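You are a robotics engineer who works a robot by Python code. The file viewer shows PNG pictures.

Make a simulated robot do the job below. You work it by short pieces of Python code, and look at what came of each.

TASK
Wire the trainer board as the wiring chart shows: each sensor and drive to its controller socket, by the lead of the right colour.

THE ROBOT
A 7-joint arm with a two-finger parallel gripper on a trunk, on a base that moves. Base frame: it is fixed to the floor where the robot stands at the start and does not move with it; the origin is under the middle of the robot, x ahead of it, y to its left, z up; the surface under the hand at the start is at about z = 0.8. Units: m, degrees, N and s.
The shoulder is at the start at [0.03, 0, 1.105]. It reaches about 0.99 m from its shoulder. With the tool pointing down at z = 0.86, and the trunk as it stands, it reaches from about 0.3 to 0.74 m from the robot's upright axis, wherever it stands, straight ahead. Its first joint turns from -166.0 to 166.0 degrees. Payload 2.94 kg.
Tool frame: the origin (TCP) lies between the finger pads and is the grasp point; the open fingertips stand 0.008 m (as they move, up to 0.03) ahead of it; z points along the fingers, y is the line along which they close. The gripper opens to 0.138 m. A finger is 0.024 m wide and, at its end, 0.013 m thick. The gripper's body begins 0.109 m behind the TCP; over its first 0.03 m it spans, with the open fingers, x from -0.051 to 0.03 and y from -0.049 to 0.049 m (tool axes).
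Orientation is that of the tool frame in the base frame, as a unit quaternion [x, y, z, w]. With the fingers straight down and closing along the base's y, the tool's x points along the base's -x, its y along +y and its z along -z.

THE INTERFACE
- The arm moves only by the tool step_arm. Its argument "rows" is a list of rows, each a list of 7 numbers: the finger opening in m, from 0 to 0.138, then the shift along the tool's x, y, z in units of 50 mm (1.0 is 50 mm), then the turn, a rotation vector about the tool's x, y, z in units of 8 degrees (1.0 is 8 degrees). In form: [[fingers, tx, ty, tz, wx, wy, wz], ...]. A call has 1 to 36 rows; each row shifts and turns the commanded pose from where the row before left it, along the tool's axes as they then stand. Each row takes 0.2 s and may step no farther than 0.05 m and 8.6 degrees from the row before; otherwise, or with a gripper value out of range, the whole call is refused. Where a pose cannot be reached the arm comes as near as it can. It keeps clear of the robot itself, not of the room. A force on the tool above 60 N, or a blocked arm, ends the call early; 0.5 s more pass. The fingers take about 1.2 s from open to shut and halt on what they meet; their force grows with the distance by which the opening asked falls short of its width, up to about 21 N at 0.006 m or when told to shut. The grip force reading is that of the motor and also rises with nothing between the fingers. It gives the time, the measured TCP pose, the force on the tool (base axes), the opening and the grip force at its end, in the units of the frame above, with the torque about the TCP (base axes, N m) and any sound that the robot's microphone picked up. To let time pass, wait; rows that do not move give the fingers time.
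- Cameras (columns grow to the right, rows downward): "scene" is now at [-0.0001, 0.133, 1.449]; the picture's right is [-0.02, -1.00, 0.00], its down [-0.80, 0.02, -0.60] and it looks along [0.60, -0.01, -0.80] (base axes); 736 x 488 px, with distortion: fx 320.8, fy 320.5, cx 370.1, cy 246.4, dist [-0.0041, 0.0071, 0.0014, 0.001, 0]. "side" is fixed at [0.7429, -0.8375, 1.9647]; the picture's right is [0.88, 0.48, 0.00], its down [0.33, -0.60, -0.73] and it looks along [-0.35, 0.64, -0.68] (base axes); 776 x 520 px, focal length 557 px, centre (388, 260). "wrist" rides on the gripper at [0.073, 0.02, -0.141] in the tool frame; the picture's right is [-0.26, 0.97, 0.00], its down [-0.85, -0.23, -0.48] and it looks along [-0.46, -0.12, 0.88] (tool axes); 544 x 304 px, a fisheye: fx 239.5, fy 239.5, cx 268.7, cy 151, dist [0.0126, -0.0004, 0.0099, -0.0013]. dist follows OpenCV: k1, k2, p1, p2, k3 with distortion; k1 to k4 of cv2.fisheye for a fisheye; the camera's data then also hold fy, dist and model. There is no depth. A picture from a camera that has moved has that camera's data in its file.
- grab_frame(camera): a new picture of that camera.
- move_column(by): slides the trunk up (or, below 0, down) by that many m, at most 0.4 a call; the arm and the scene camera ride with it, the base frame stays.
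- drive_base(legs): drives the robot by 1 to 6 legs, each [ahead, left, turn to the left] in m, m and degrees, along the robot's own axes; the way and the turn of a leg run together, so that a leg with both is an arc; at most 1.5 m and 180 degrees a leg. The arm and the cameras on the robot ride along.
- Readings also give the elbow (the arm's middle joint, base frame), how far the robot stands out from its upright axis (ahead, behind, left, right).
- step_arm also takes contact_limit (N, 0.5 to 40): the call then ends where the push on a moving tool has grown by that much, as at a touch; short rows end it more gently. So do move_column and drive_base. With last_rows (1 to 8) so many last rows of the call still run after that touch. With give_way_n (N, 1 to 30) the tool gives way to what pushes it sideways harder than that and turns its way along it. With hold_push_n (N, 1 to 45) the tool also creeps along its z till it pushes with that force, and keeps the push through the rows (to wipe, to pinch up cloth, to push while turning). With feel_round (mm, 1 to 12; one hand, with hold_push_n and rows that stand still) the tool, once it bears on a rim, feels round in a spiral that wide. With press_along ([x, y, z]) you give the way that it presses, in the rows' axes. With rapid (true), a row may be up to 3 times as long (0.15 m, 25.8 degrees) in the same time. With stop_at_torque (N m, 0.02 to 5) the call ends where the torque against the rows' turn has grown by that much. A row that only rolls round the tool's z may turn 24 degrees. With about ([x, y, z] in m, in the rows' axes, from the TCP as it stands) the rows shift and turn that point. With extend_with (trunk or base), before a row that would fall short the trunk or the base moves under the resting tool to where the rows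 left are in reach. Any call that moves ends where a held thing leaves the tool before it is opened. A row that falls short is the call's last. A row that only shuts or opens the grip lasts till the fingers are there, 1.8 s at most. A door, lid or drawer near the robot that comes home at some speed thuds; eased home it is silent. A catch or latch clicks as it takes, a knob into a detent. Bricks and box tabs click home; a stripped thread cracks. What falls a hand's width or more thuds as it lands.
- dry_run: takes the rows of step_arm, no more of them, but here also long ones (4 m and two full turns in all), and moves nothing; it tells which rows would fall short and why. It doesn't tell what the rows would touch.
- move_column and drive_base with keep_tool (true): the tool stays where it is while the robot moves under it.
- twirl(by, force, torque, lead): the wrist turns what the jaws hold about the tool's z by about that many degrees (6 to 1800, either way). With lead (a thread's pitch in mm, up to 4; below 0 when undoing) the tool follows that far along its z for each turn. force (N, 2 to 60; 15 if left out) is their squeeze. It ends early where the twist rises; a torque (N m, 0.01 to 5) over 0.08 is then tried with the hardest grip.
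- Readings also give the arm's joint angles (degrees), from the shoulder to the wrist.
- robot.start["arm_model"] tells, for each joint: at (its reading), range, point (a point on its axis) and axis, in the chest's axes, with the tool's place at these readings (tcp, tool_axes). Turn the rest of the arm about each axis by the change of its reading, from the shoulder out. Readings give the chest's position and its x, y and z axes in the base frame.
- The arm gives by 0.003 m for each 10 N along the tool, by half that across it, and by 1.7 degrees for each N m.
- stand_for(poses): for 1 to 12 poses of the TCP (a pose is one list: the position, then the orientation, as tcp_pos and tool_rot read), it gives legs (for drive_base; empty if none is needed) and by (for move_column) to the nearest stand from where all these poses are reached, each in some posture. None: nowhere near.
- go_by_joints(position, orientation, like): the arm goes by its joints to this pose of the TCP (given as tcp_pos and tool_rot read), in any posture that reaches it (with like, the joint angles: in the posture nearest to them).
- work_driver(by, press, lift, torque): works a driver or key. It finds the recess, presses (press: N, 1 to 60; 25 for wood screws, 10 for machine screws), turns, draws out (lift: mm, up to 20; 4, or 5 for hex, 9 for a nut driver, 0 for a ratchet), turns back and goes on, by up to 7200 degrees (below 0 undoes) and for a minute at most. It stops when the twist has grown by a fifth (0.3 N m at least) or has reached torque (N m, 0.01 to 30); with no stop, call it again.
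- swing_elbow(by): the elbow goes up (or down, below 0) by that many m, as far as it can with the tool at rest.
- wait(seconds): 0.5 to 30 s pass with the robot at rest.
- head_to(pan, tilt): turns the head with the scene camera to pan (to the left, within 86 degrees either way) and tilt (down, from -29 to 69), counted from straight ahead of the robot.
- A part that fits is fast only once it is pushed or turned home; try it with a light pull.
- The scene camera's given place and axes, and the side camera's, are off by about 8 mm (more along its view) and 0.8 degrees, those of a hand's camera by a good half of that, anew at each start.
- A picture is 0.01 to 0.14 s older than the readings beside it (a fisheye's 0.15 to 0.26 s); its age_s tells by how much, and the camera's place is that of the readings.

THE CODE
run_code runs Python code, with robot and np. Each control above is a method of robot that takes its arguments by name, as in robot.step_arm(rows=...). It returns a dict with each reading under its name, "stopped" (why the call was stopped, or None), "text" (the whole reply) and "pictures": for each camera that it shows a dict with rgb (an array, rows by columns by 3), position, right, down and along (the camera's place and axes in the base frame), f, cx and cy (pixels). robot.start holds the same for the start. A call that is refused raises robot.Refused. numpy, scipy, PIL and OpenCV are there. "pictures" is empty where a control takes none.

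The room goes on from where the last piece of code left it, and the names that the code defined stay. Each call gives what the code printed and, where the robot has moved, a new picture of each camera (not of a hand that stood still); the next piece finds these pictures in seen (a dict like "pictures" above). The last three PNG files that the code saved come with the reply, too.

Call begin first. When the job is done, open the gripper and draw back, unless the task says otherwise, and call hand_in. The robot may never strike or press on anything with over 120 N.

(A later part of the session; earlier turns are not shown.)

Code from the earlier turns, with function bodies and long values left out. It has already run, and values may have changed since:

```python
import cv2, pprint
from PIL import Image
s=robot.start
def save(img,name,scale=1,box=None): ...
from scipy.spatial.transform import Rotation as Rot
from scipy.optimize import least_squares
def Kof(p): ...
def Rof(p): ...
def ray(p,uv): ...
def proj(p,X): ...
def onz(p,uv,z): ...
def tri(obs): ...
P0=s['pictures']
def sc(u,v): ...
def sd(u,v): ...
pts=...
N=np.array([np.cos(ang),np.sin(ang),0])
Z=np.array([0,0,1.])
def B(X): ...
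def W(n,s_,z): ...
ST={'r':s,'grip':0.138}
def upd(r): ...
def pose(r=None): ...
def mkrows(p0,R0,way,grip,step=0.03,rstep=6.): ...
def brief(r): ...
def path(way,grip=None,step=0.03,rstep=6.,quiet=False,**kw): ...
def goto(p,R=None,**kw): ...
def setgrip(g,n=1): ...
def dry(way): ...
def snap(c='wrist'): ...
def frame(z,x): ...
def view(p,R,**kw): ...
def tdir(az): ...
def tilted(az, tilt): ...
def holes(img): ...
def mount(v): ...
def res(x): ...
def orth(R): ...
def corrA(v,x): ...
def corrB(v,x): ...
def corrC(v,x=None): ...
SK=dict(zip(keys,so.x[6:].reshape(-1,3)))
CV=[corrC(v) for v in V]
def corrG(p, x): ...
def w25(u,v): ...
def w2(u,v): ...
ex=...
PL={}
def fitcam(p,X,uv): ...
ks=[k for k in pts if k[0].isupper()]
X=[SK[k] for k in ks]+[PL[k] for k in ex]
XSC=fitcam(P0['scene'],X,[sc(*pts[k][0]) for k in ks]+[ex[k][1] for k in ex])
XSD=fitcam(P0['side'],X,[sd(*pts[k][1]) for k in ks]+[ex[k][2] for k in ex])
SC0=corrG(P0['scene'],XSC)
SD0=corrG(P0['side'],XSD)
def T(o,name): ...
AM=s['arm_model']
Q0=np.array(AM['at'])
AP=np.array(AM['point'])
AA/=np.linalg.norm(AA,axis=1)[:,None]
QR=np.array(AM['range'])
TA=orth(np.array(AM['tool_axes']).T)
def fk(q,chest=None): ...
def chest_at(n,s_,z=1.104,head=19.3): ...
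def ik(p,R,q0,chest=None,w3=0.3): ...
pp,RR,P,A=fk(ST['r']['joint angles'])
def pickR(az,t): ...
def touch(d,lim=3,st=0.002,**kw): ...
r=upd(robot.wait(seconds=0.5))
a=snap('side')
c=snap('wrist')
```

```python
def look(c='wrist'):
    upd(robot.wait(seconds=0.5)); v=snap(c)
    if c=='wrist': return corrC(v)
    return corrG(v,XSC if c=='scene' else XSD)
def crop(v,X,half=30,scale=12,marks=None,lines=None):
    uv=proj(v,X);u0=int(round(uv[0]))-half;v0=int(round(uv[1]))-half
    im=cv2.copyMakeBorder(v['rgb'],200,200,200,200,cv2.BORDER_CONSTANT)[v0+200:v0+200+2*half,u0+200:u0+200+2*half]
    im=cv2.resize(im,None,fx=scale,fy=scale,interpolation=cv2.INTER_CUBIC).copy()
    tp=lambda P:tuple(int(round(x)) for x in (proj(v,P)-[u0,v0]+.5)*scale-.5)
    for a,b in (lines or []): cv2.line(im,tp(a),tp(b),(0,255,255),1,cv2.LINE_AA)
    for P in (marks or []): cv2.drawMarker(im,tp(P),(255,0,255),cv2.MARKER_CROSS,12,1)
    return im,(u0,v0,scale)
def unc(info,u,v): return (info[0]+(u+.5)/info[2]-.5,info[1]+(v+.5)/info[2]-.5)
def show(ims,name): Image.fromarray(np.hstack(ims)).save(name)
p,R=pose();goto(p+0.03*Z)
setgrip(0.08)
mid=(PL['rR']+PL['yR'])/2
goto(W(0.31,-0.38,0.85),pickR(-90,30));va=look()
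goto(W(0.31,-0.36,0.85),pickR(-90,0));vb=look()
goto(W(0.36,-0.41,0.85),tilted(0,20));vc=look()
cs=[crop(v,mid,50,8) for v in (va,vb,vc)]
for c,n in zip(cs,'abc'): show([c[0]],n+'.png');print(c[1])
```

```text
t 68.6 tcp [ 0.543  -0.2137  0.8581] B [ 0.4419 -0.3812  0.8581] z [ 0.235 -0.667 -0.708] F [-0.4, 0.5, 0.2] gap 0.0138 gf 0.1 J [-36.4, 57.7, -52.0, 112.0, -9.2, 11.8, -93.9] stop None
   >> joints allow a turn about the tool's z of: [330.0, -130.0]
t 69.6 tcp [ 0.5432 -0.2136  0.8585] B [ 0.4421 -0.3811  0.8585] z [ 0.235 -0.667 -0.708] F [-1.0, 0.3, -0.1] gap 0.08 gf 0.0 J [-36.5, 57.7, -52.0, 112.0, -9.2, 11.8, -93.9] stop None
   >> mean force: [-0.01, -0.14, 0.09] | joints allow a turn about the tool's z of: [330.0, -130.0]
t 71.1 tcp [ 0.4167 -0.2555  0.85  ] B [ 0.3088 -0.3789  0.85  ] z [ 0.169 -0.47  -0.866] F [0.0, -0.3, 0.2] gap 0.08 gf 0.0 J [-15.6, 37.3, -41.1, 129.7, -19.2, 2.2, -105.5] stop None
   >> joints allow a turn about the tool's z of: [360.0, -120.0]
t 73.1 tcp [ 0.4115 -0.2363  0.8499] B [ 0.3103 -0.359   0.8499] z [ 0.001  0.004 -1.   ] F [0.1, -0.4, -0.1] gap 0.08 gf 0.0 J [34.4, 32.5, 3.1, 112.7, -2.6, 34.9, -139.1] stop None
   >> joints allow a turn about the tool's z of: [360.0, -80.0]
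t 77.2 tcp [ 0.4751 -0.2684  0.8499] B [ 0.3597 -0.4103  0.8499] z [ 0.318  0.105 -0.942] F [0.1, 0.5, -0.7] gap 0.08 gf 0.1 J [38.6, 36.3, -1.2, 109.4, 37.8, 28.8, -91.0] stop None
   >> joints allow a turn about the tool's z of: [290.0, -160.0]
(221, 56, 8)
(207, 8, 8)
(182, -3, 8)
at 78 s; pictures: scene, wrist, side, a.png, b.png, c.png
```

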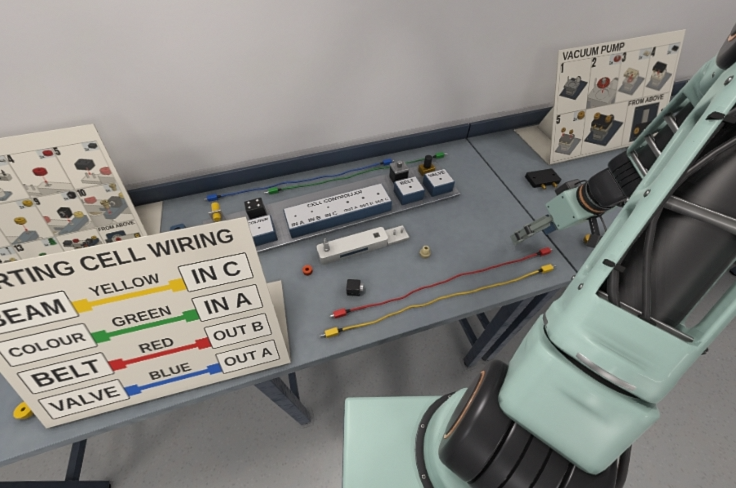

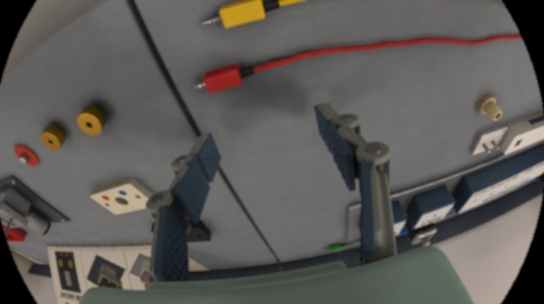

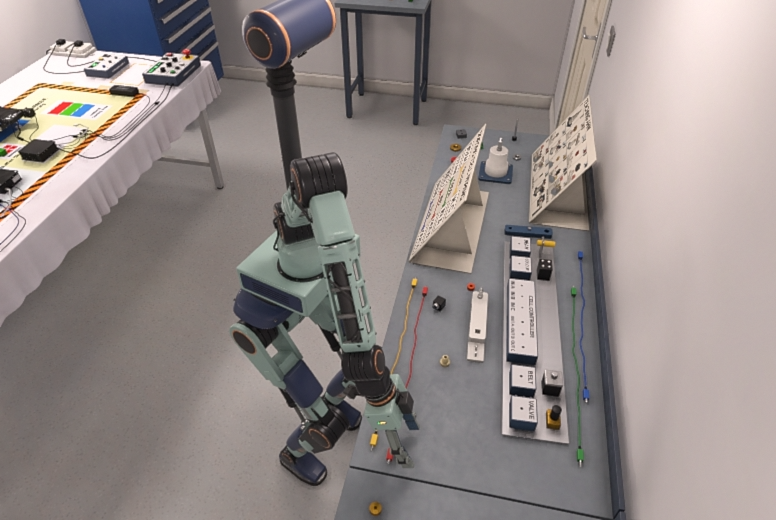

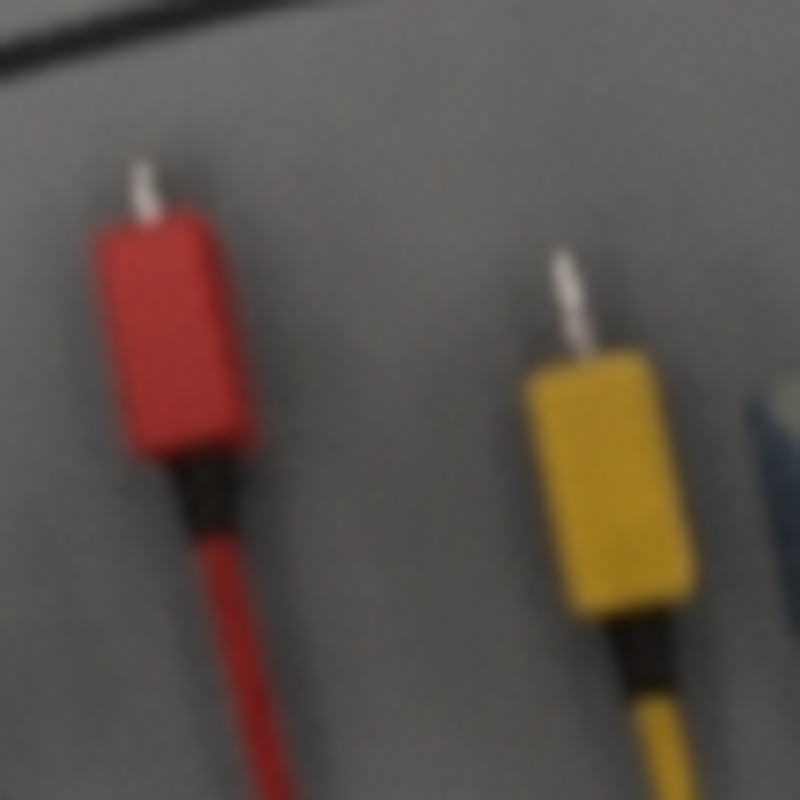

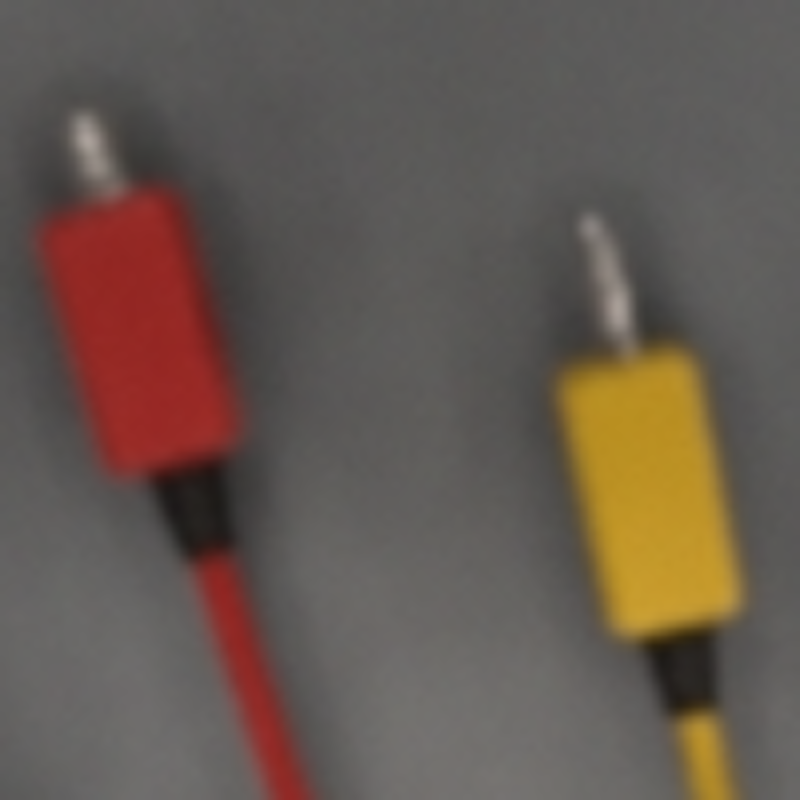

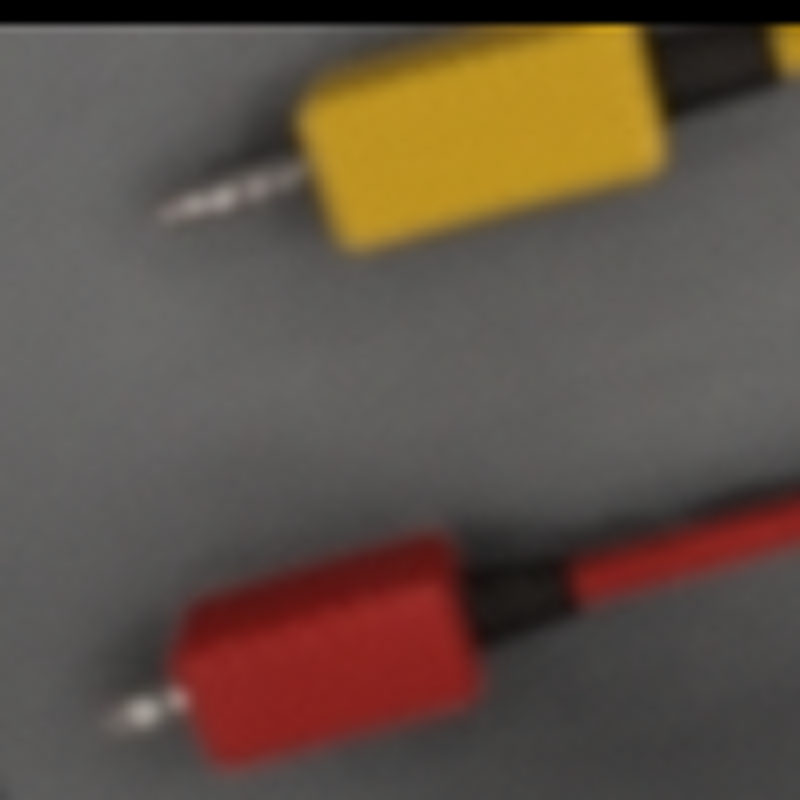

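```python
I=[c[1] for c in cs];vs=(va,vb,vc)
def TT(name,*uvs):
    X,e=tri([(v,unc(i,*uv)) for v,i,uv in zip(vs,I,uvs) if uv]);print(name,B(X)*1000,e);return X
TT('red tip',(140,160),(80,108),(103,724))
TT('red bootend',(218,538),(214,556),(575,580))
TT('red FL',(90,232),(36,222),(222,776))
TT('red RL',(133,462),(108,480),(488,700))
TT('red FR',(205,207),(180,182),(170,655))
TT('red RR',(240,440),(242,447),(455,575))
TT('y tip',(558,245),(588,210),(158,218))
TT('y bootend',(653,695),(697,712),(775,50))
TT('y FL',(523,375),(555,372),(345,257))
TT('y RL',(572,622),(612,642),(670,175))
TT('y FR',(650,347),(697,343),(294,108))
TT('y RR',(698,598),(746,617),None)
```

```text
red tip [ 323.2393 -450.8109  806.5512] [array([ 0.7, -0.7]), array([-0.7, -0.1]), array([ 1. , -0.1])]
red bootend [ 324.0903 -405.4911  806.889 ] [array([ 0.9, -0. ]), array([-0.6, -0.6]), array([0.8, 0.5])]
red FL [ 329.3872 -441.3819  812.2204] [array([0.9, 0. ]), array([-0.8,  0. ]), array([0.1, 0.2])]
red RL [ 330.8685 -415.8186  810.6043] [array([ 0.5, -0.5]), array([-0.6, -0.1]), array([ 0.7, -0.1])]
red FR [ 316.0459 -440.5316  812.0825] [array([ 1.2, -0.2]), array([-1.3,  0.2]), array([0.2, 0.1])]
red RR [ 318.4313 -414.877   809.7514] [array([ 1.3, -0.4]), array([-1.3,  0.1]), array([0.4, 0.1])]
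y tip [ 280.7697 -427.4946  806.041 ] [array([0.8, 0.1]), array([-0.6, -0.1]), array([0.1, 0.4])]
y bootend [ 282.8344 -377.5052  807.3895] [array([1.1, 0.2]), array([-0.5, -0.5]), array([0.5, 0.9])]
y FL [ 287.9506 -413.6598  810.4502] [array([ 0.8, -0.2]), array([-0.7, -0. ]), array([0.4, 0.2])]
y RL [ 289.3453 -387.3525  810.7825] [array([ 0.8, -0.6]), array([-0.7, -0.4]), array([1.3, 0.2])]
y FR [ 274.6096 -413.0108  811.7986] [array([ 0.5, -0.2]), array([-0.6,  0.1]), array([ 0.1, -0. ])]
y RR [ 276.3799 -386.2796  811.579 ] [array([ 0.6, -0.2]), array([-0.6,  0.2])]
at 78 s; pictures: none, as the robot has not moved
```

```python
goto(W(0.42,-0.36,1.0),tilted(60,0))
for uv in [(303,422),(470,362),(488,360),(75,485),(620,313)]: print(uv,B(onz(SC0,uv,0.0)))
for uv,z in [((318,470),0.03),((362,418),0.03),((335,430),0.4),((375,365),0.4)]: print('robot',uv,B(onz(SD0,uv,z)))
def grasp_pose(c,az,t=45,back=0.006,clear=0.001,zt=0.80):
    # c: plug centre; the finger's low corner goes 'back' behind it, 'clear' over the bench
    R=pickR(az,t);C1=np.array([c[0],c[1],zt+clear])-back*tdir(az)
    return C1-R@np.array([-0.012,0,0.029]),R
azs={'gR':-90,'gL':90,'bR':-90,'bL':90,'rL':90,'rR':-90,'yL':90,'yR':-90}
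for st in [(0,0),(0.06,-0.05),(0.1,-0.05)]:
    print(st)
    for k in azs:
        p,R=grasp_pose(PL[k],azs[k])
        best=None
        for q0 in ([0,60,0,50,-60,60,-60],[0,60,0,50,60,60,60],[0,30,0,120,-60,60,-60],[0,30,0,120,60,60,60]):
            q,e=ik(p,R,np.array(q0,float),chest_at(*st))
            if best is None or e<best[1]-0.01: best=(q,e)
        print(k,best[0].round(0),round(best[1],1))
save(P0['scene']['rgb'],'a.png',3,(0,280,560,488))
```

```text
t 80.4 tcp [ 0.5144 -0.2023  1.0006] B [ 0.4186 -0.3609  1.0006] z [ 0.003  0.003 -1.   ] F [-0.1, 1.2, 0.2] gap 0.08 gf 0.1 J [20.8, 28.0, -2.6, 90.0, 1.6, 61.9, -103.2] stop None
   >> joints allow a turn about the tool's z of: [320.0, -110.0]
(303, 422) [0.3219 0.3063 0.    ]
(470, 362) [ 0.2951 -0.4363  0.    ]
(488, 360) [ 0.2751 -0.5152  0.    ]
(75, 485) [0.4161 1.117  0.    ]
(620, 313) [ 0.2474 -1.2335  0.    ]
robot (318, 470) [ 0.0118 -0.124   0.03  ]
robot (362, 418) [0.1278 0.1101 0.03  ]
robot (335, 430) [ 0.109  -0.1637  0.4   ]
robot (375, 365) [0.1876 0.0988 0.4   ]
(0, 0)
gR [ 13.  91.   5.  11. -51.  71. -89.] 8.4
gL [ 5. 91. -0. 11. 45. 81. 78.] 14.5
bR [ -0.  91.   6.  11. -52.  78. -80.] 14.5
bL [-8. 91. -1. 11. 48. 66. 87.] 35.5
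rL [  24.   39.    2.  133. -120.  -47. -169.] 0.0
rR [  37.   40.   -0.  128. -115.   39.  -16.] 0.0
yL [  32.   38.   12.  140. -118.  -39. -172.] 0.0
yR [  37.   38.    0.  137. -122.   42.   -7.] 0.0
(0.06, -0.05)
gR [  9.  70.   0.  55. -54.  60. -69.] 0.0
gL [   1.   74.   -1.   47. -130.  -70. -114.] 0.0
bR [ -5.  75.   1.  44. -48.  73. -65.] 0.0
bL [-12.  91.  -2.  11.  48.  71.  90.] 7.9
rL [  44.   40.   27.  146. -119.  -28. -172.] 0.0
rR [  36.   37.    1.  142. -124.   44.   -2.] 0.0
yL [ 44.  44.  30. 147.  59.  26.  10.] 16.0
yR [ 107.   94.   72.  147.   41. -115.  127.] 10.5
(0.1, -0.05)
gR [  9.  63.  -0.  70. -58.  55. -61.] 0.0
gL [   1.   66.    0.   64. -128.  -64. -121.] 0.0
bR [ -5.  67.   0.  62. -50.  67. -57.] 0.0
bL [ -13.   77.   -1.   41. -128.  -62. -102.] 0.0
rL [ 41.  41.  21. 147.  58.  32.   6.] 14.9
rR [  42.   36.    1.  147. -133.   47.    3.] 0.0
yL [ 44.  47.  27. 147.  51.  28.  13.] 35.2
yR [ 110.   92.   72.  147.   44. -115.  127.] 28.9
at 80 s; pictures: scene, wrist, side, a.png
```

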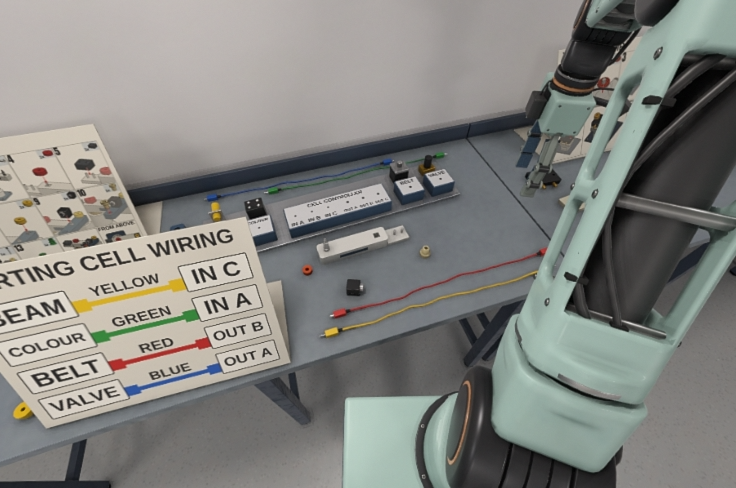

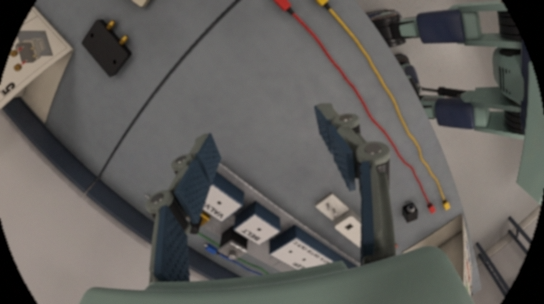

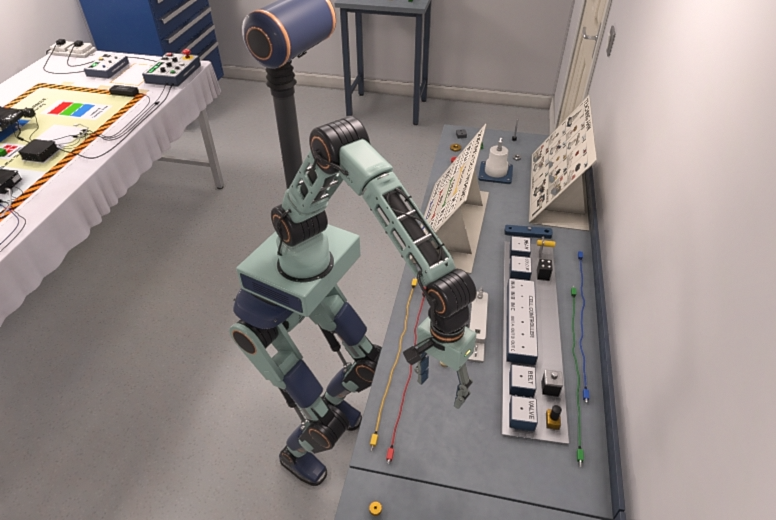

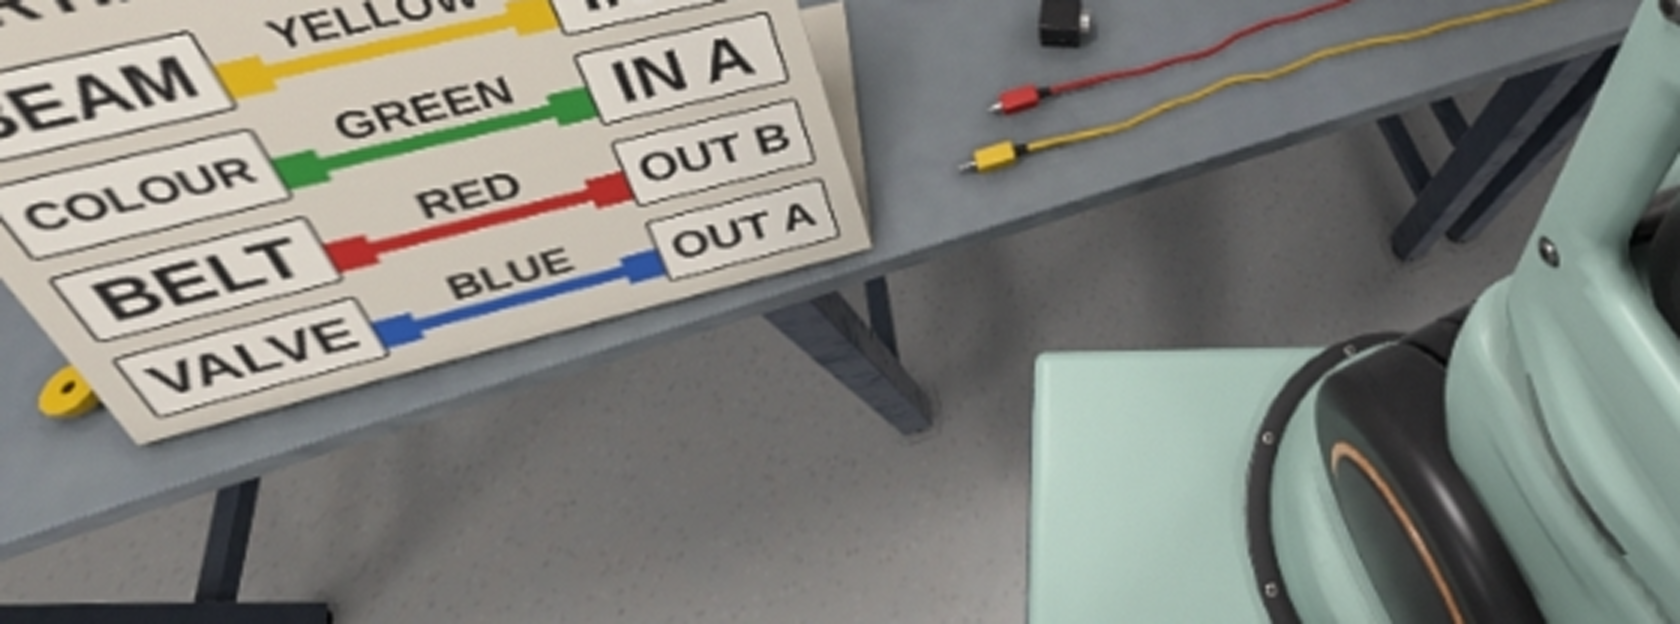

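```python
def drive_to(n,s_,head=17.0,**kw):
    x,y,h=ST['r']['robot x, y, heading'];d=W(n,s_,0)[:2]-[x,y]
    legs=[]
    if abs(head-h)>1.5: legs.append([0,0,float(head-h)]);h=head
    c,sn=np.cos(np.radians(h)),np.sin(np.radians(h))
    legs.append([float(c*d[0]+sn*d[1]),float(-sn*d[0]+c*d[1]),0])
    r=upd(robot.drive_base(legs=legs,**kw));brief(r);x,y,h=r['robot x, y, heading'];print('base',B([x,y,0]),h,r['stands out']);return r
r=drive_to(0.065,-0.05)
```

```text
t 82.6 tcp [ 0.6307 -0.0654  1.0005] B [ 0.5736 -0.2702  1.0005] z [-0.     0.006 -1.   ] F [0.5, 0.5, -0.7] gap 0.08 gf 0.0 J [20.8, 28.1, -2.6, 89.9, 1.7, 61.9, -103.2] stop None
base [ 0.0686 -0.0461  0.    ] 16.8 [0.578, 0.283, 0.283, 0.294]
at 83 s; pictures: scene, wrist, side
```

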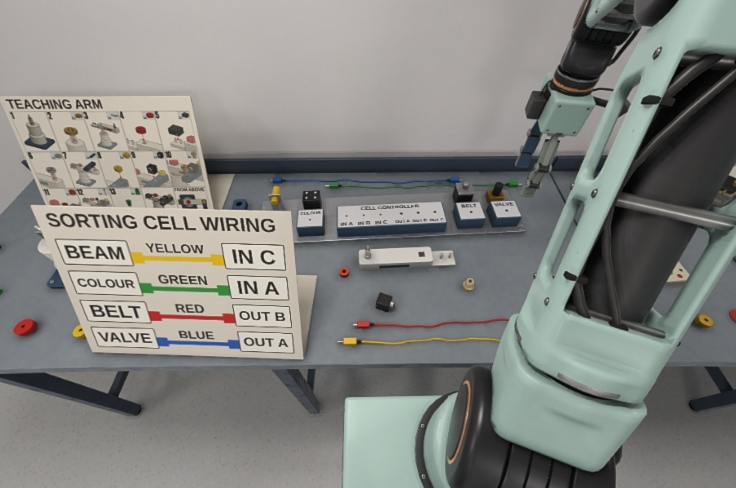

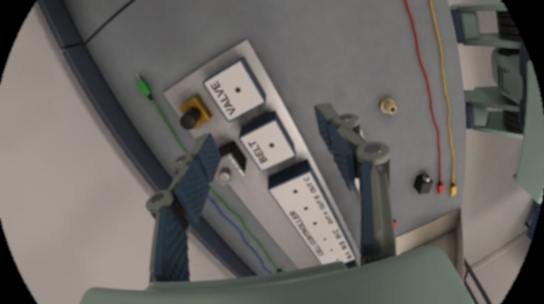

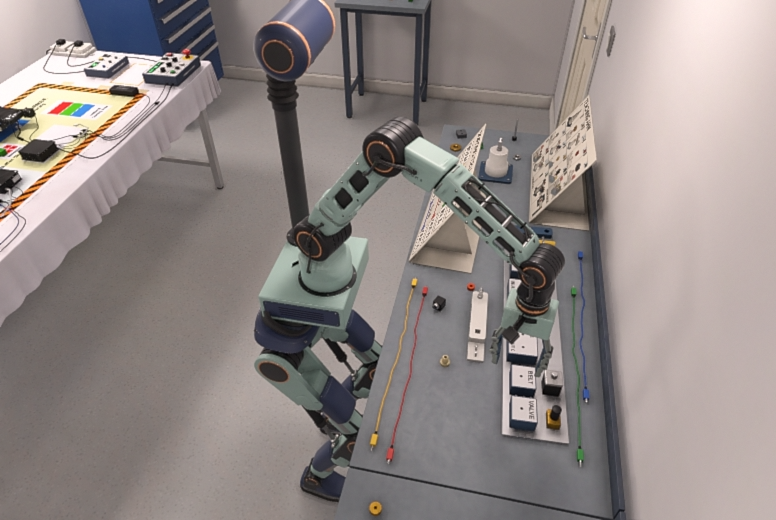

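```python
for k in SK: SK[k]=W(B(SK[k])[0],B(SK[k])[1],0.8457)
SK['BEAM']=W(0.6047,0.2928,0.8457)
def reg(v,tol=10,skip=()):
    H=holes(v['rgb']);out={}
    for k,X in SK.items():
        if len(H)==0 or k in skip: continue
        uv=proj(v,X);dd=np.linalg.norm(H[:,:2]-uv,axis=1);j=dd.argmin()
        if dd[j]<tol: out[k]=H[j,:2];print(k,'px',(H[j,:2]-uv).round(1),'area',H[j,2],'mm',(B(onz(v,H[j,:2],X[2])-X)*1000).round(1))
    return out
def cscore(rgb,col):
    f=rgb.astype(np.float32)+4;r,g,b=f[...,0],f[...,1],f[...,2];m=f.max(2)
    return {'g':(g-np.maximum(r,b))/m,'r':(r-np.maximum(g,b))/m,'b':(b-np.maximum(r,g))/m,'y':(np.minimum(r,g)-b)/m}[col]
PLEN,PW,PH=0.026,0.013,0.012
PIN={'g':0.014,'y':0.014,'r':0.010,'b':0.010}
CORN=np.array([[a,b,c] for a in(-1,1) for b in(-1,1) for c in(-1,1)])*[PLEN/2,PW/2,PH/2]
EDG=[(i,j) for i in range(8) for j in range(i) if (np.abs(CORN[i]-CORN[j])>1e-9).sum()==1]
def pluglines(c,R,col):
    C=c+CORN@R.T
    return [(C[i],C[j]) for i,j in EDG]+[(c+R[:,0]*PLEN/2,c+R[:,0]*(PLEN/2+PIN[col])),(c-R[:,0]*PLEN/2,c-R[:,0]*(PLEN/2+0.01))]
def contour(v,X,col,up=4,half=40):
    uv=proj(v,X);u0=max(0,int(uv[0])-half);v0=max(0,int(uv[1])-half)
    im=v['rgb'][v0:v0+2*half,u0:u0+2*half]
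    f=cv2.resize(im,None,fx=up,fy=up,interpolation=cv2.INTER_CUBIC).astype(np.float32)
    r,g,b=f[...,0],f[...,1],f[...,2]
    ch={'g':g-np.maximum(r,b),'r':r-np.maximum(g,b),'b':b-np.maximum(r,g),'y':np.minimum(r,g)-b}[col]
    top=np.percentile(ch[ch>0.6*ch.max()],50)
    m=(ch>0.42*top).astype(np.uint8)
    n,lab,st,cen=cv2.connectedComponentsWithStats(m)
    c=(uv-[u0,v0])*up
    dt=cv2.distanceTransform(m,cv2.DIST_L2,3)
    sc_=[dt[lab==i].max()/(1+np.linalg.norm(cen[i]-c)/(25*up)) for i in range(1,n)]
    i=1+int(np.argmax(sc_))
    cs_=max(cv2.findContours((lab==i).astype(np.uint8),cv2.RETR_EXTERNAL,cv2.CHAIN_APPROX_NONE)[0],key=len)[::3,0]
    return (cs_+.5)/up-.5+[u0,v0]
from scipy.spatial import ConvexHull
def silres(v,pts_,c,R):
    uv=proj(v,c+CORN@R.T);eq=ConvexHull(uv).equations
    return (pts_@eq[:,:2].T+eq[:,2]).max(1)
def Rflat(az,roll=0):
    h=tdir(az);return np.c_[h,np.cross(Z,h),Z]@Rot.from_euler('x',roll,degrees=True).as_matrix()
def fitflat(vs,c,az,col,z=0.806,name='a.png',freez=False):
    cts=[contour(v,c,col) for v in vs]
    def f(x):
        cc=np.array([x[0],x[1],x[3]])
        return np.concatenate([silres(v,ct,cc,Rflat(x[2]))-x[4] for v,ct in zip(vs,cts)]+[[(x[3]-z)/(0.003 if freez else 1e-5),x[4]/0.2]])
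    m=onz(vs[0],cts[0].mean(0),z)
    so=least_squares(f,[m[0],m[1],az,z,0],loss='soft_l1',f_scale=0.5,x_scale=[1e-3,1e-3,1,1e-3,.3]);x=so.x
    cc=np.array([x[0],x[1],x[3]]);print('plug',B(cc),'az %.1f'%x[2],'off %.2f rms %.2f'%(x[4],so.fun.std()))
    show([crop(v,cc,40,8,lines=pluglines(cc,Rflat(x[2]),col))[0] for v in vs],name)
    return cc,x[2]
v=look();reg(v)
setgrip(0.03)
p,R=grasp_pose(PL['gR'],-90,45)
goto(p+0.13*Z-0.04*N,R);v1=look();reg(v1)
goto(p+0.06*Z-0.005*N,R);v2=look();reg(v2);print(B(ST['r']['elbow']))
c,az=fitflat([v1,v2],PL['gR'],-90,'g',freez=True)
```

```text
INB px [-0.5  0.4] area 4.0 mm [1.4 0.8 0. ]
INC px [-0.6  0.4] area 4.0 mm [1.4 0.4 0. ]
OUTA px [-0.8  0.5] area 12.0 mm [1.6 0.5 0. ]
OUTB px [-0.8  0.4] area 15.0 mm [1.5 0.2 0. ]
OUTC px [-0.8  0.2] area 18.0 mm [ 1.3 -0.3  0. ]
BELT px [-1.1  0.2] area 26.0 mm [ 1.4 -0.5  0. ]
VALVE px [-0.9  0.1] area 33.0 mm [ 1.  -0.4  0. ]
t 84.1 tcp [ 0.6311 -0.0656  1.0006] B [ 0.574  -0.2705  1.0006] z [ 0.003  0.006 -1.   ] F [0.2, 0.6, 1.1] gap 0.0303 gf 0.0 J [20.8, 28.1, -2.6, 89.9, 1.7, 61.9, -103.2] stop None
   >> mean force: [0.08, 0.11, -0.09] | joints allow a turn about the tool's z of: [320.0, -110.0]
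t 86.3 tcp [ 0.7741 -0.0916  0.9603] B [ 0.7003 -0.3423  0.9603] z [ 0.232 -0.668 -0.707] F [0.7, 0.2, 0.3] gap 0.0303 gf 0.0 J [-4.0, 51.5, -19.7, 72.2, -36.1, 55.4, -79.3] stop None
   >> joints allow a turn about the tool's z of: [300.0, -100.0]
VALVE px [-1.1  1.5] area 42.0 mm [1.7 1.2 0. ]
t 87.9 tcp [ 0.8043 -0.0835  0.8896] B [ 0.7315 -0.3446  0.8896] z [ 0.231 -0.669 -0.706] F [0.0, 0.0, 0.5] gap 0.0303 gf 0.0 J [-2.1, 63.1, -18.3, 61.6, -35.0, 55.5, -77.5] stop None
   >> joints allow a turn about the tool's z of: [290.0, -100.0]
VALVE px [-0.4  1.2] area 62.0 mm [0.7 0.9 0. ]
[ 0.4319 -0.0611  1.2406]
plug [ 0.7396 -0.3611  0.81  ] az -92.8 off -0.56 rms 0.51
at 88 s; pictures: scene, wrist, side, a.png
```

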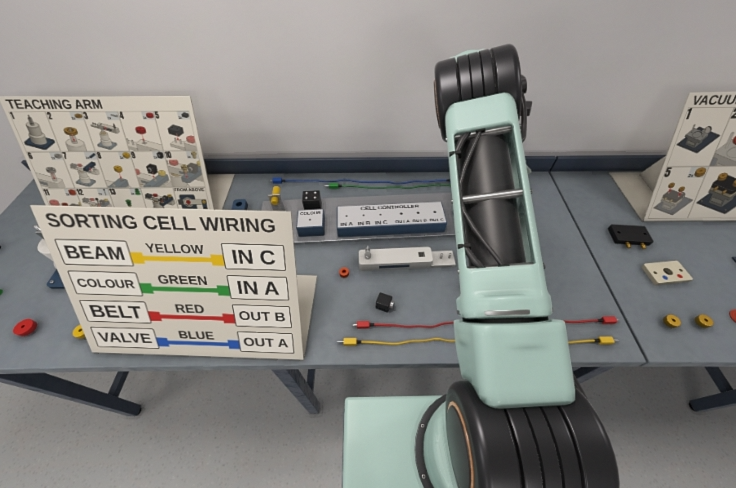

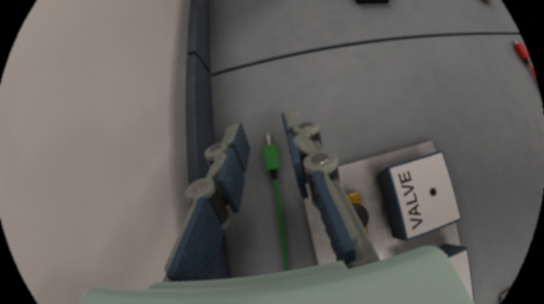

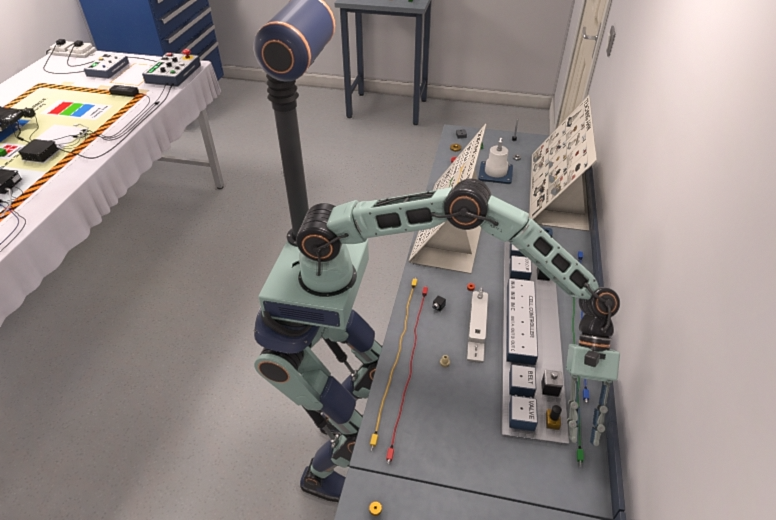

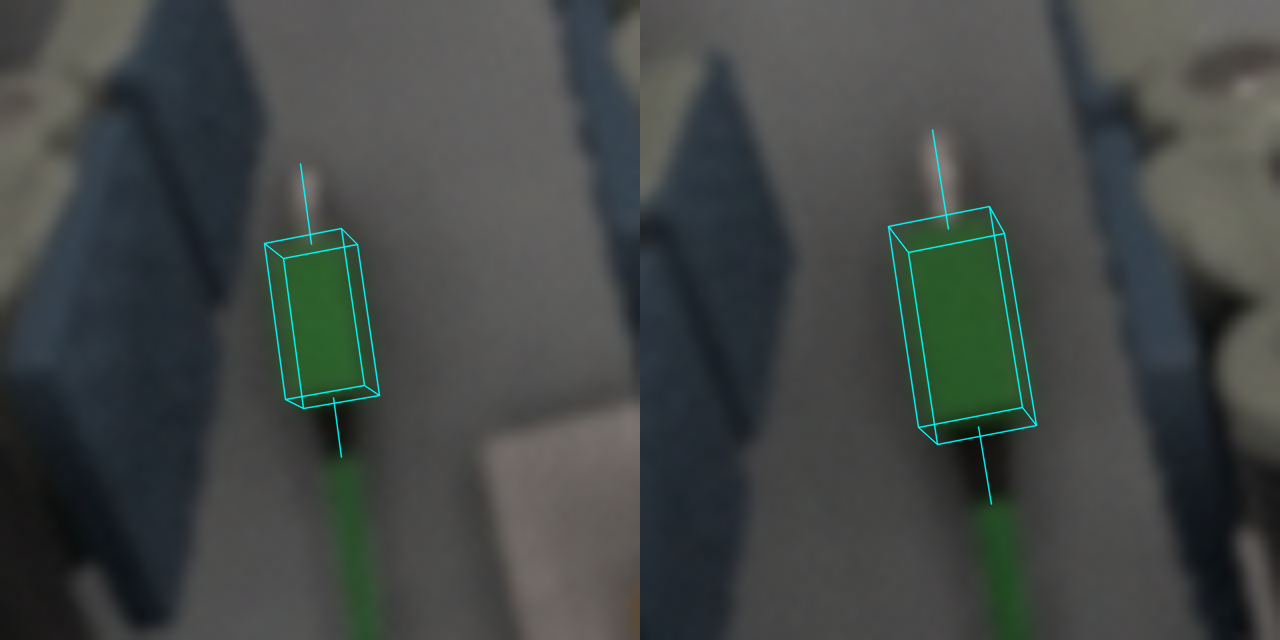

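```python
def contour(v,X,col,up=4,half=40,th=0.45):
    uv=proj(v,X);u0=max(0,int(uv[0])-half);v0=max(0,int(uv[1])-half)
    im=v['rgb'][v0:v0+2*half,u0:u0+2*half]
    f=cv2.resize(cv2.GaussianBlur(im.astype(np.float32),(0,0),0.5),None,fx=up,fy=up,interpolation=cv2.INTER_CUBIC)
    r,g,b=f[...,0],f[...,1],f[...,2]
    ch={'g':g-np.maximum(r,b),'r':r-np.maximum(g,b),'b':b-np.maximum(r,g),'y':np.minimum(r,g)-b}[col]/(f.max(2)+15)
    top=np.percentile(ch[ch>0.6*ch.max()],50)
    m=(ch>th*top).astype(np.uint8)
    m=cv2.morphologyEx(m,cv2.MORPH_OPEN,cv2.getStructuringElement(cv2.MORPH_ELLIPSE,(9,9)))
    n,lab,st,cen=cv2.connectedComponentsWithStats(m)
    c=(uv-[u0,v0])*up
    dt=cv2.distanceTransform(m,cv2.DIST_L2,3)
    sc_=[dt[lab==i].max()/(1+np.linalg.norm(cen[i]-c)/(25*up)) for i in range(1,n)]
    i=1+int(np.argmax(sc_))
    cs_=max(cv2.findContours((lab==i).astype(np.uint8),cv2.RETR_EXTERNAL,cv2.CHAIN_APPROX_NONE)[0],key=len)[::3,0]
    return (cs_+.5)/up-.5+[u0,v0]
c,az=fitflat([v1,v2],PL['gR'],-90,'g')
setgrip(0.026)
p,R=grasp_pose(c,az,45)
goto(p+0.015*Z,R,step=0.01,contact_limit=5);v3=look();reg(v3)
c3,az3=fitflat([v3],c,az,'g',name='b.png')
a=snap('side');save(a['rgb'],'c.png',6,(490,290,660,480))
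```

```text
plug [ 0.7402 -0.3617  0.806 ] az -92.8 off -0.12 rms 0.46
t 88.9 tcp [ 0.8044 -0.0837  0.89  ] B [ 0.7315 -0.3449  0.89  ] z [ 0.229 -0.667 -0.709] F [1.2, 0.3, -0.1] gap 0.0251 gf 0.0 J [-2.1, 62.9, -18.3, 61.9, -35.1, 55.3, -77.5] stop None
   >> mean force: [-0.02, 0.18, 0.22] | joints allow a turn about the tool's z of: [290.0, -100.0]
t 91.2 tcp [ 0.813  -0.0798  0.8448] B [ 0.7409 -0.344   0.8448] z [ 0.207 -0.676 -0.707] F [0.4, -0.6, 0.2] gap 0.0251 gf 0.1 J [-1.4, 70.1, -18.0, 55.0, -34.0, 57.0, -74.9] stop None
   >> joints allow a turn about the tool's z of: [280.0, -100.0]
BELT px [-0.8  1.7] area 68.0 mm [1. 1. 0.]
VALVE px [-0.9  1.3] area 80.0 mm [1.2 0.6 0. ]
plug [ 0.7401 -0.3624  0.806 ] az -92.4 off -0.21 rms 0.55
at 92 s; pictures: scene, wrist, side, a.png, b.png, c.png
```

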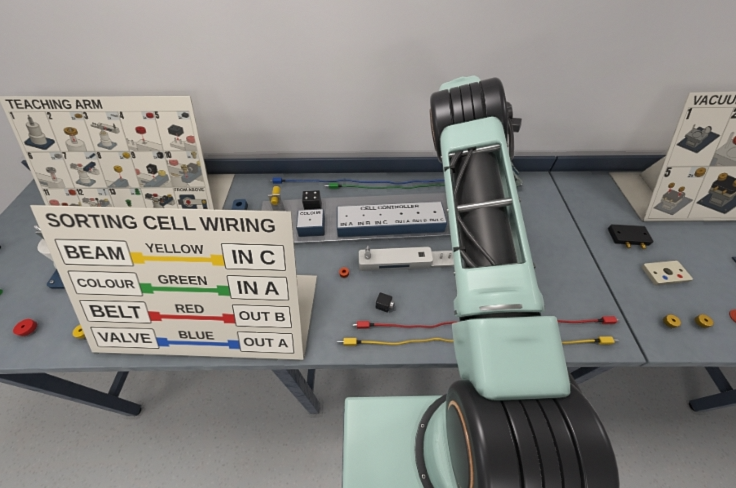

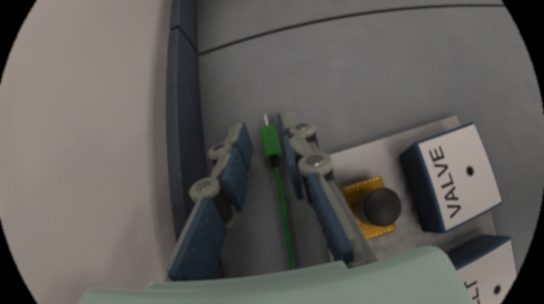

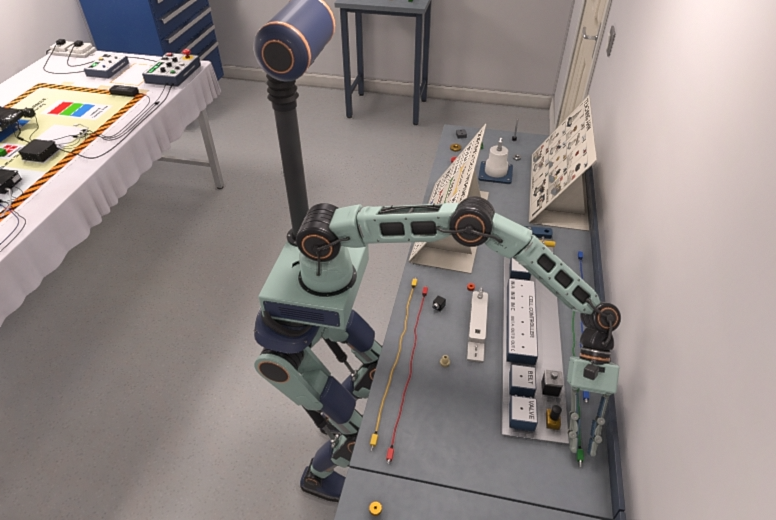

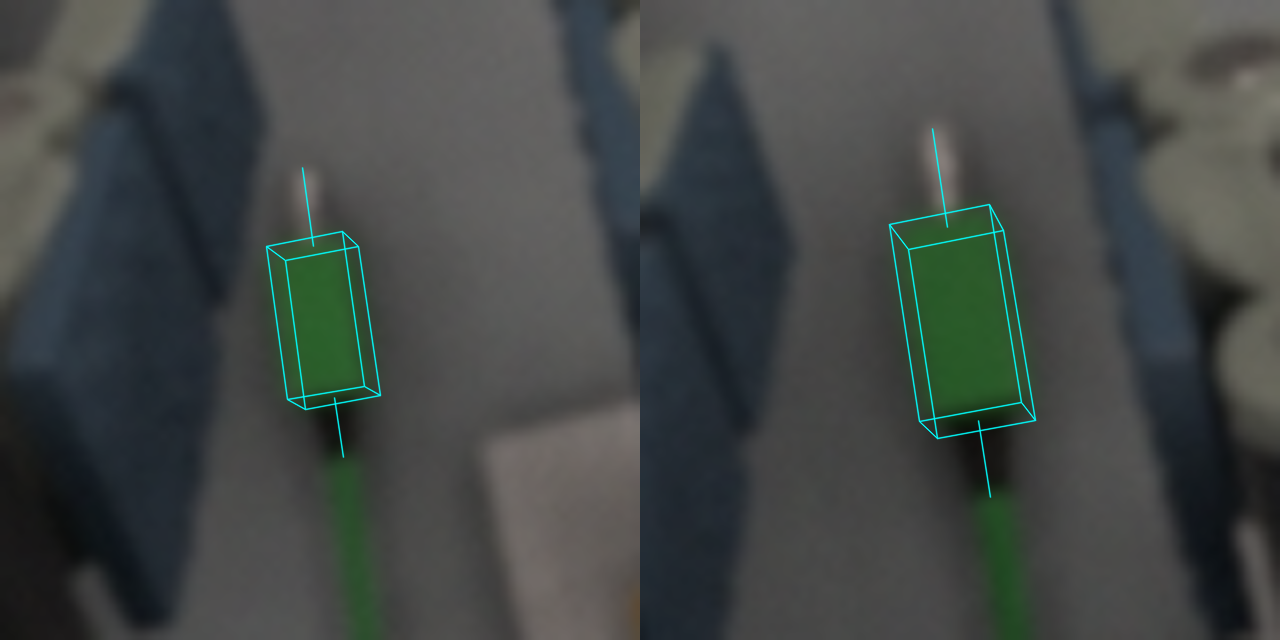

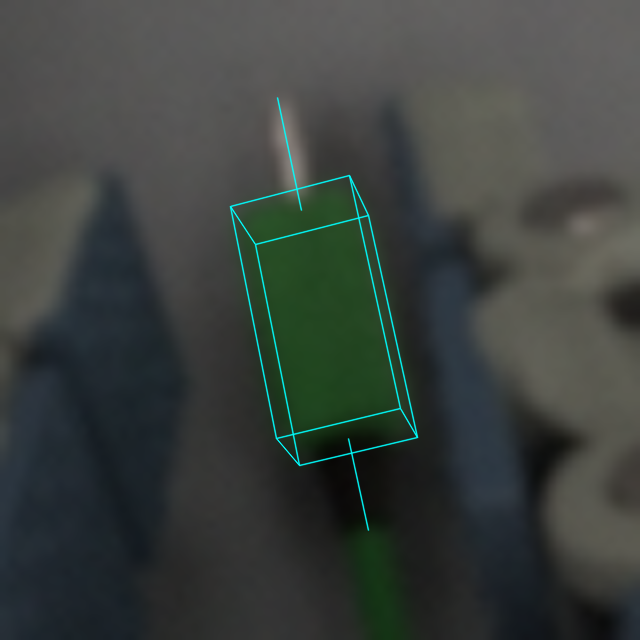

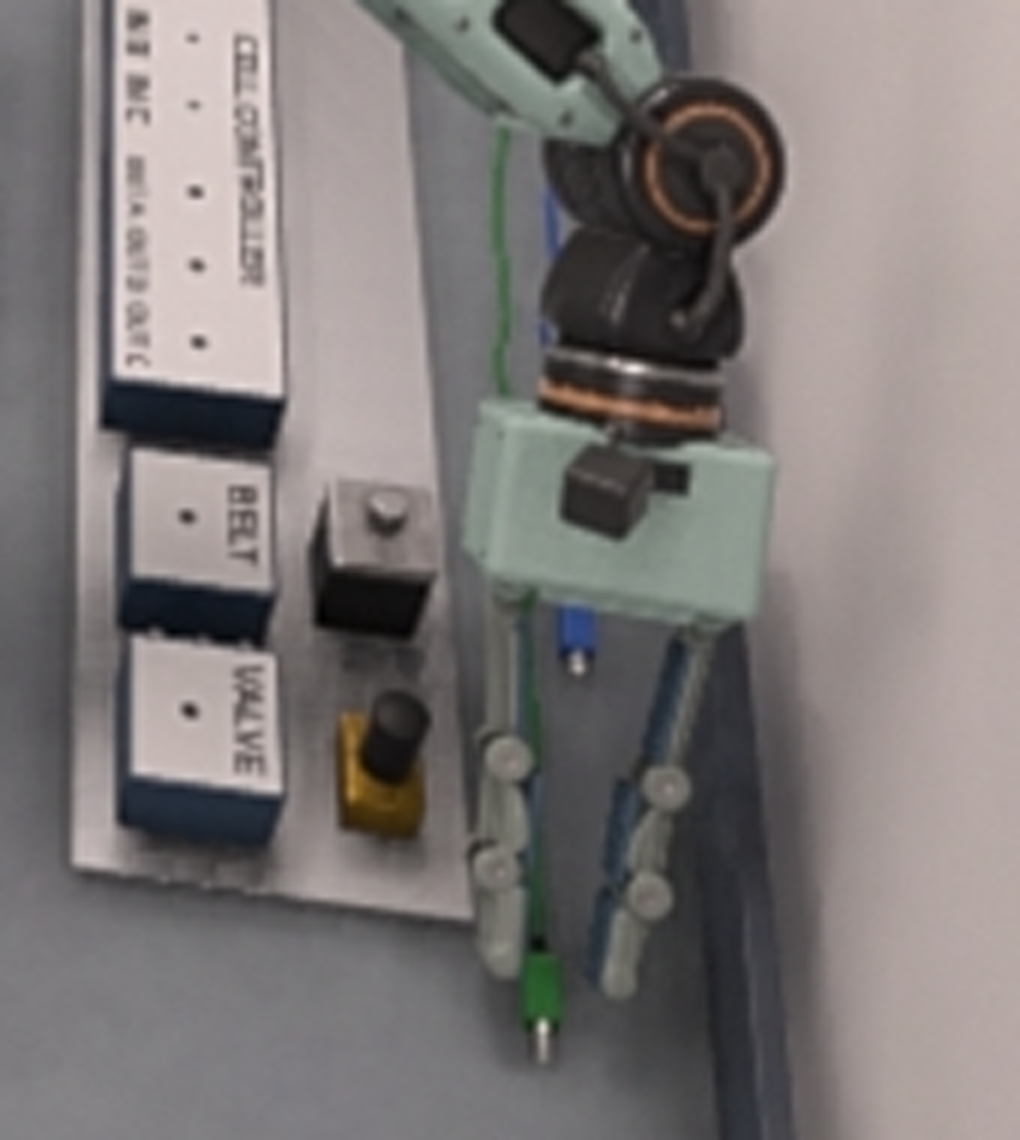

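```python
def intool(v,X): return v['Rt'].T@(np.array(X)-v['pt'])
def shift(d,**kw):
    p,R=pose();return goto(p+np.array(d),R,**kw)
p,R=grasp_pose(c3,-92.6,45)
r=goto(p+0.004*Z,R,step=0.005,contact_limit=3)
r=touch(0.009,2.5,0.001)
r=shift(0.001*Z)
v4=look();c4,az4=fitflat([v4],c3,az3,'g',name='a.png');print('in tool',intool(v4,c4))
```

```text
t 92.8 tcp [ 0.812 -0.079  0.834] B [ 0.7403 -0.3429  0.834 ] z [ 0.197 -0.678 -0.708] F [-0.6, -0.9, -0.4] gap 0.0251 gf 0.1 J [-1.0, 71.9, -17.8, 53.1, -33.8, 57.7, -74.8] stop None
   >> joints allow a turn about the tool's z of: [280.0, -100.0]
t 95.0 tcp [ 0.8144 -0.0792  0.8292] B [ 0.7425 -0.3439  0.8292] z [ 0.201 -0.677 -0.708] F [-0.7, 0.7, 0.9] gap 0.0256 gf 0.0 J [-1.0, 72.3, -17.8, 52.9, -33.8, 57.5, -74.6] stop stopped in row 8: the force on the tool changed by as much as was asked; the commanded pose now lies on the row's line, as far along as the tool got
   >> joints allow a turn about the tool's z of: [280.0, -100.0] | stopped in row 8: the force on the tool changed by as much as was asked; the commanded pose now lies on the row's line, as far along as the tool got
t 95.3 tcp [ 0.8131 -0.0794  0.8292] B [ 0.7412 -0.3437  0.8292] z [ 0.201 -0.677 -0.708] F [0.1, 0.5, -0.1] gap 0.0256 gf 0.3 J [-1.1, 72.1, -17.9, 53.4, -33.9, 57.2, -74.4] stop None
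   >> joints allow a turn about the tool's z of: [280.0, -100.0]
plug [ 0.7402 -0.3619  0.806 ] az -92.3 off -0.09 rms 0.62
in tool [-0.0039 -0.0002  0.0293]
at 96 s; pictures: scene, wrist, side, a.png
```

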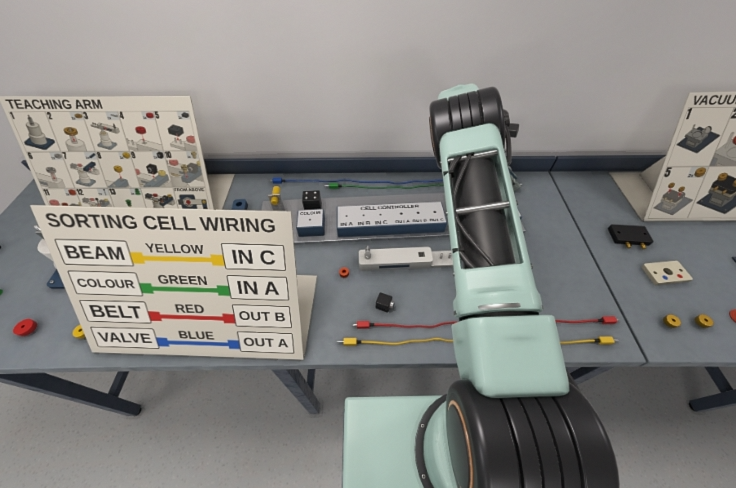

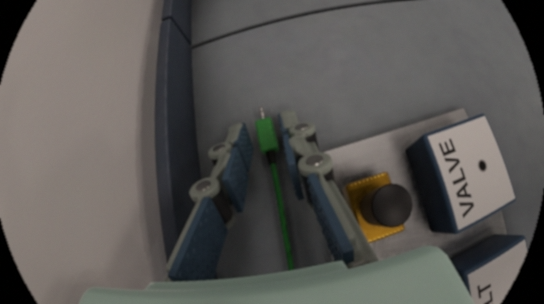

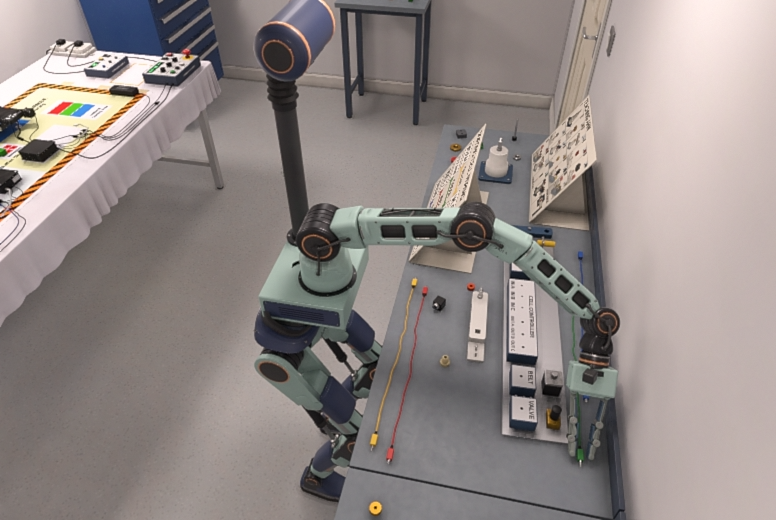

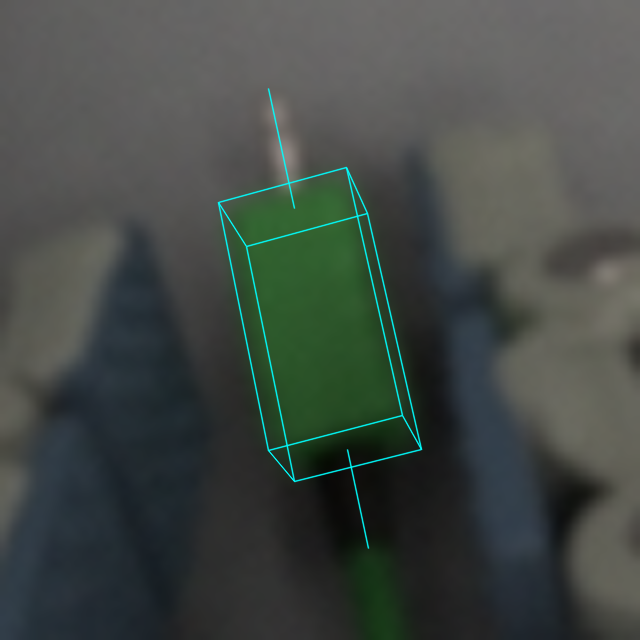

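```python
setgrip(0.016);setgrip(0.0,2)
v5=look()
r=shift(0.04*Z,step=0.01)
v6=look()
cT=intool(v4,c4)
def totool(v,P): return v['pt']+v['Rt']@np.array(P)
show([crop(v,totool(v,cT),40,8)[0] for v in (v4,v5,v6)],'a.png')
a=snap('side');save(a['rgb'],'c.png',6,(490,290,660,480))
```

```text
t 96.4 tcp [ 0.8126 -0.0796  0.8303] B [ 0.7406 -0.3437  0.8303] z [ 0.197 -0.678 -0.708] F [-0.5, -0.1, 0.1] gap 0.0164 gf 0.0 J [-1.1, 72.0, -17.8, 53.4, -33.9, 57.3, -74.5] stop None
   >> mean force: [-0.15, 0.07, -0.03] | joints allow a turn about the tool's z of: [280.0, -100.0]
t 97.2 tcp [ 0.8126 -0.0796  0.8303] B [ 0.7406 -0.3437  0.8303] z [ 0.197 -0.678 -0.708] F [0.0, -0.1, 0.0] gap 0.0131 gf 21.1 J [-1.1, 72.0, -17.8, 53.4, -33.9, 57.3, -74.5] stop None
   >> mean force: [0.05, -0.03, -0.05] | joints allow a turn about the tool's z of: [280.0, -100.0]
t 99.2 tcp [ 0.8138 -0.0796  0.8704] B [ 0.7418 -0.3441  0.8704] z [ 0.201 -0.677 -0.708] F [0.4, -1.8, -0.3] gap 0.0131 gf 21.0 J [-1.2, 67.7, -17.6, 54.9, -33.8, 59.1, -76.6] stop None
   >> joints allow a turn about the tool's z of: [280.0, -100.0]
at 100 s; pictures: scene, wrist, side, a.png, c.png
```

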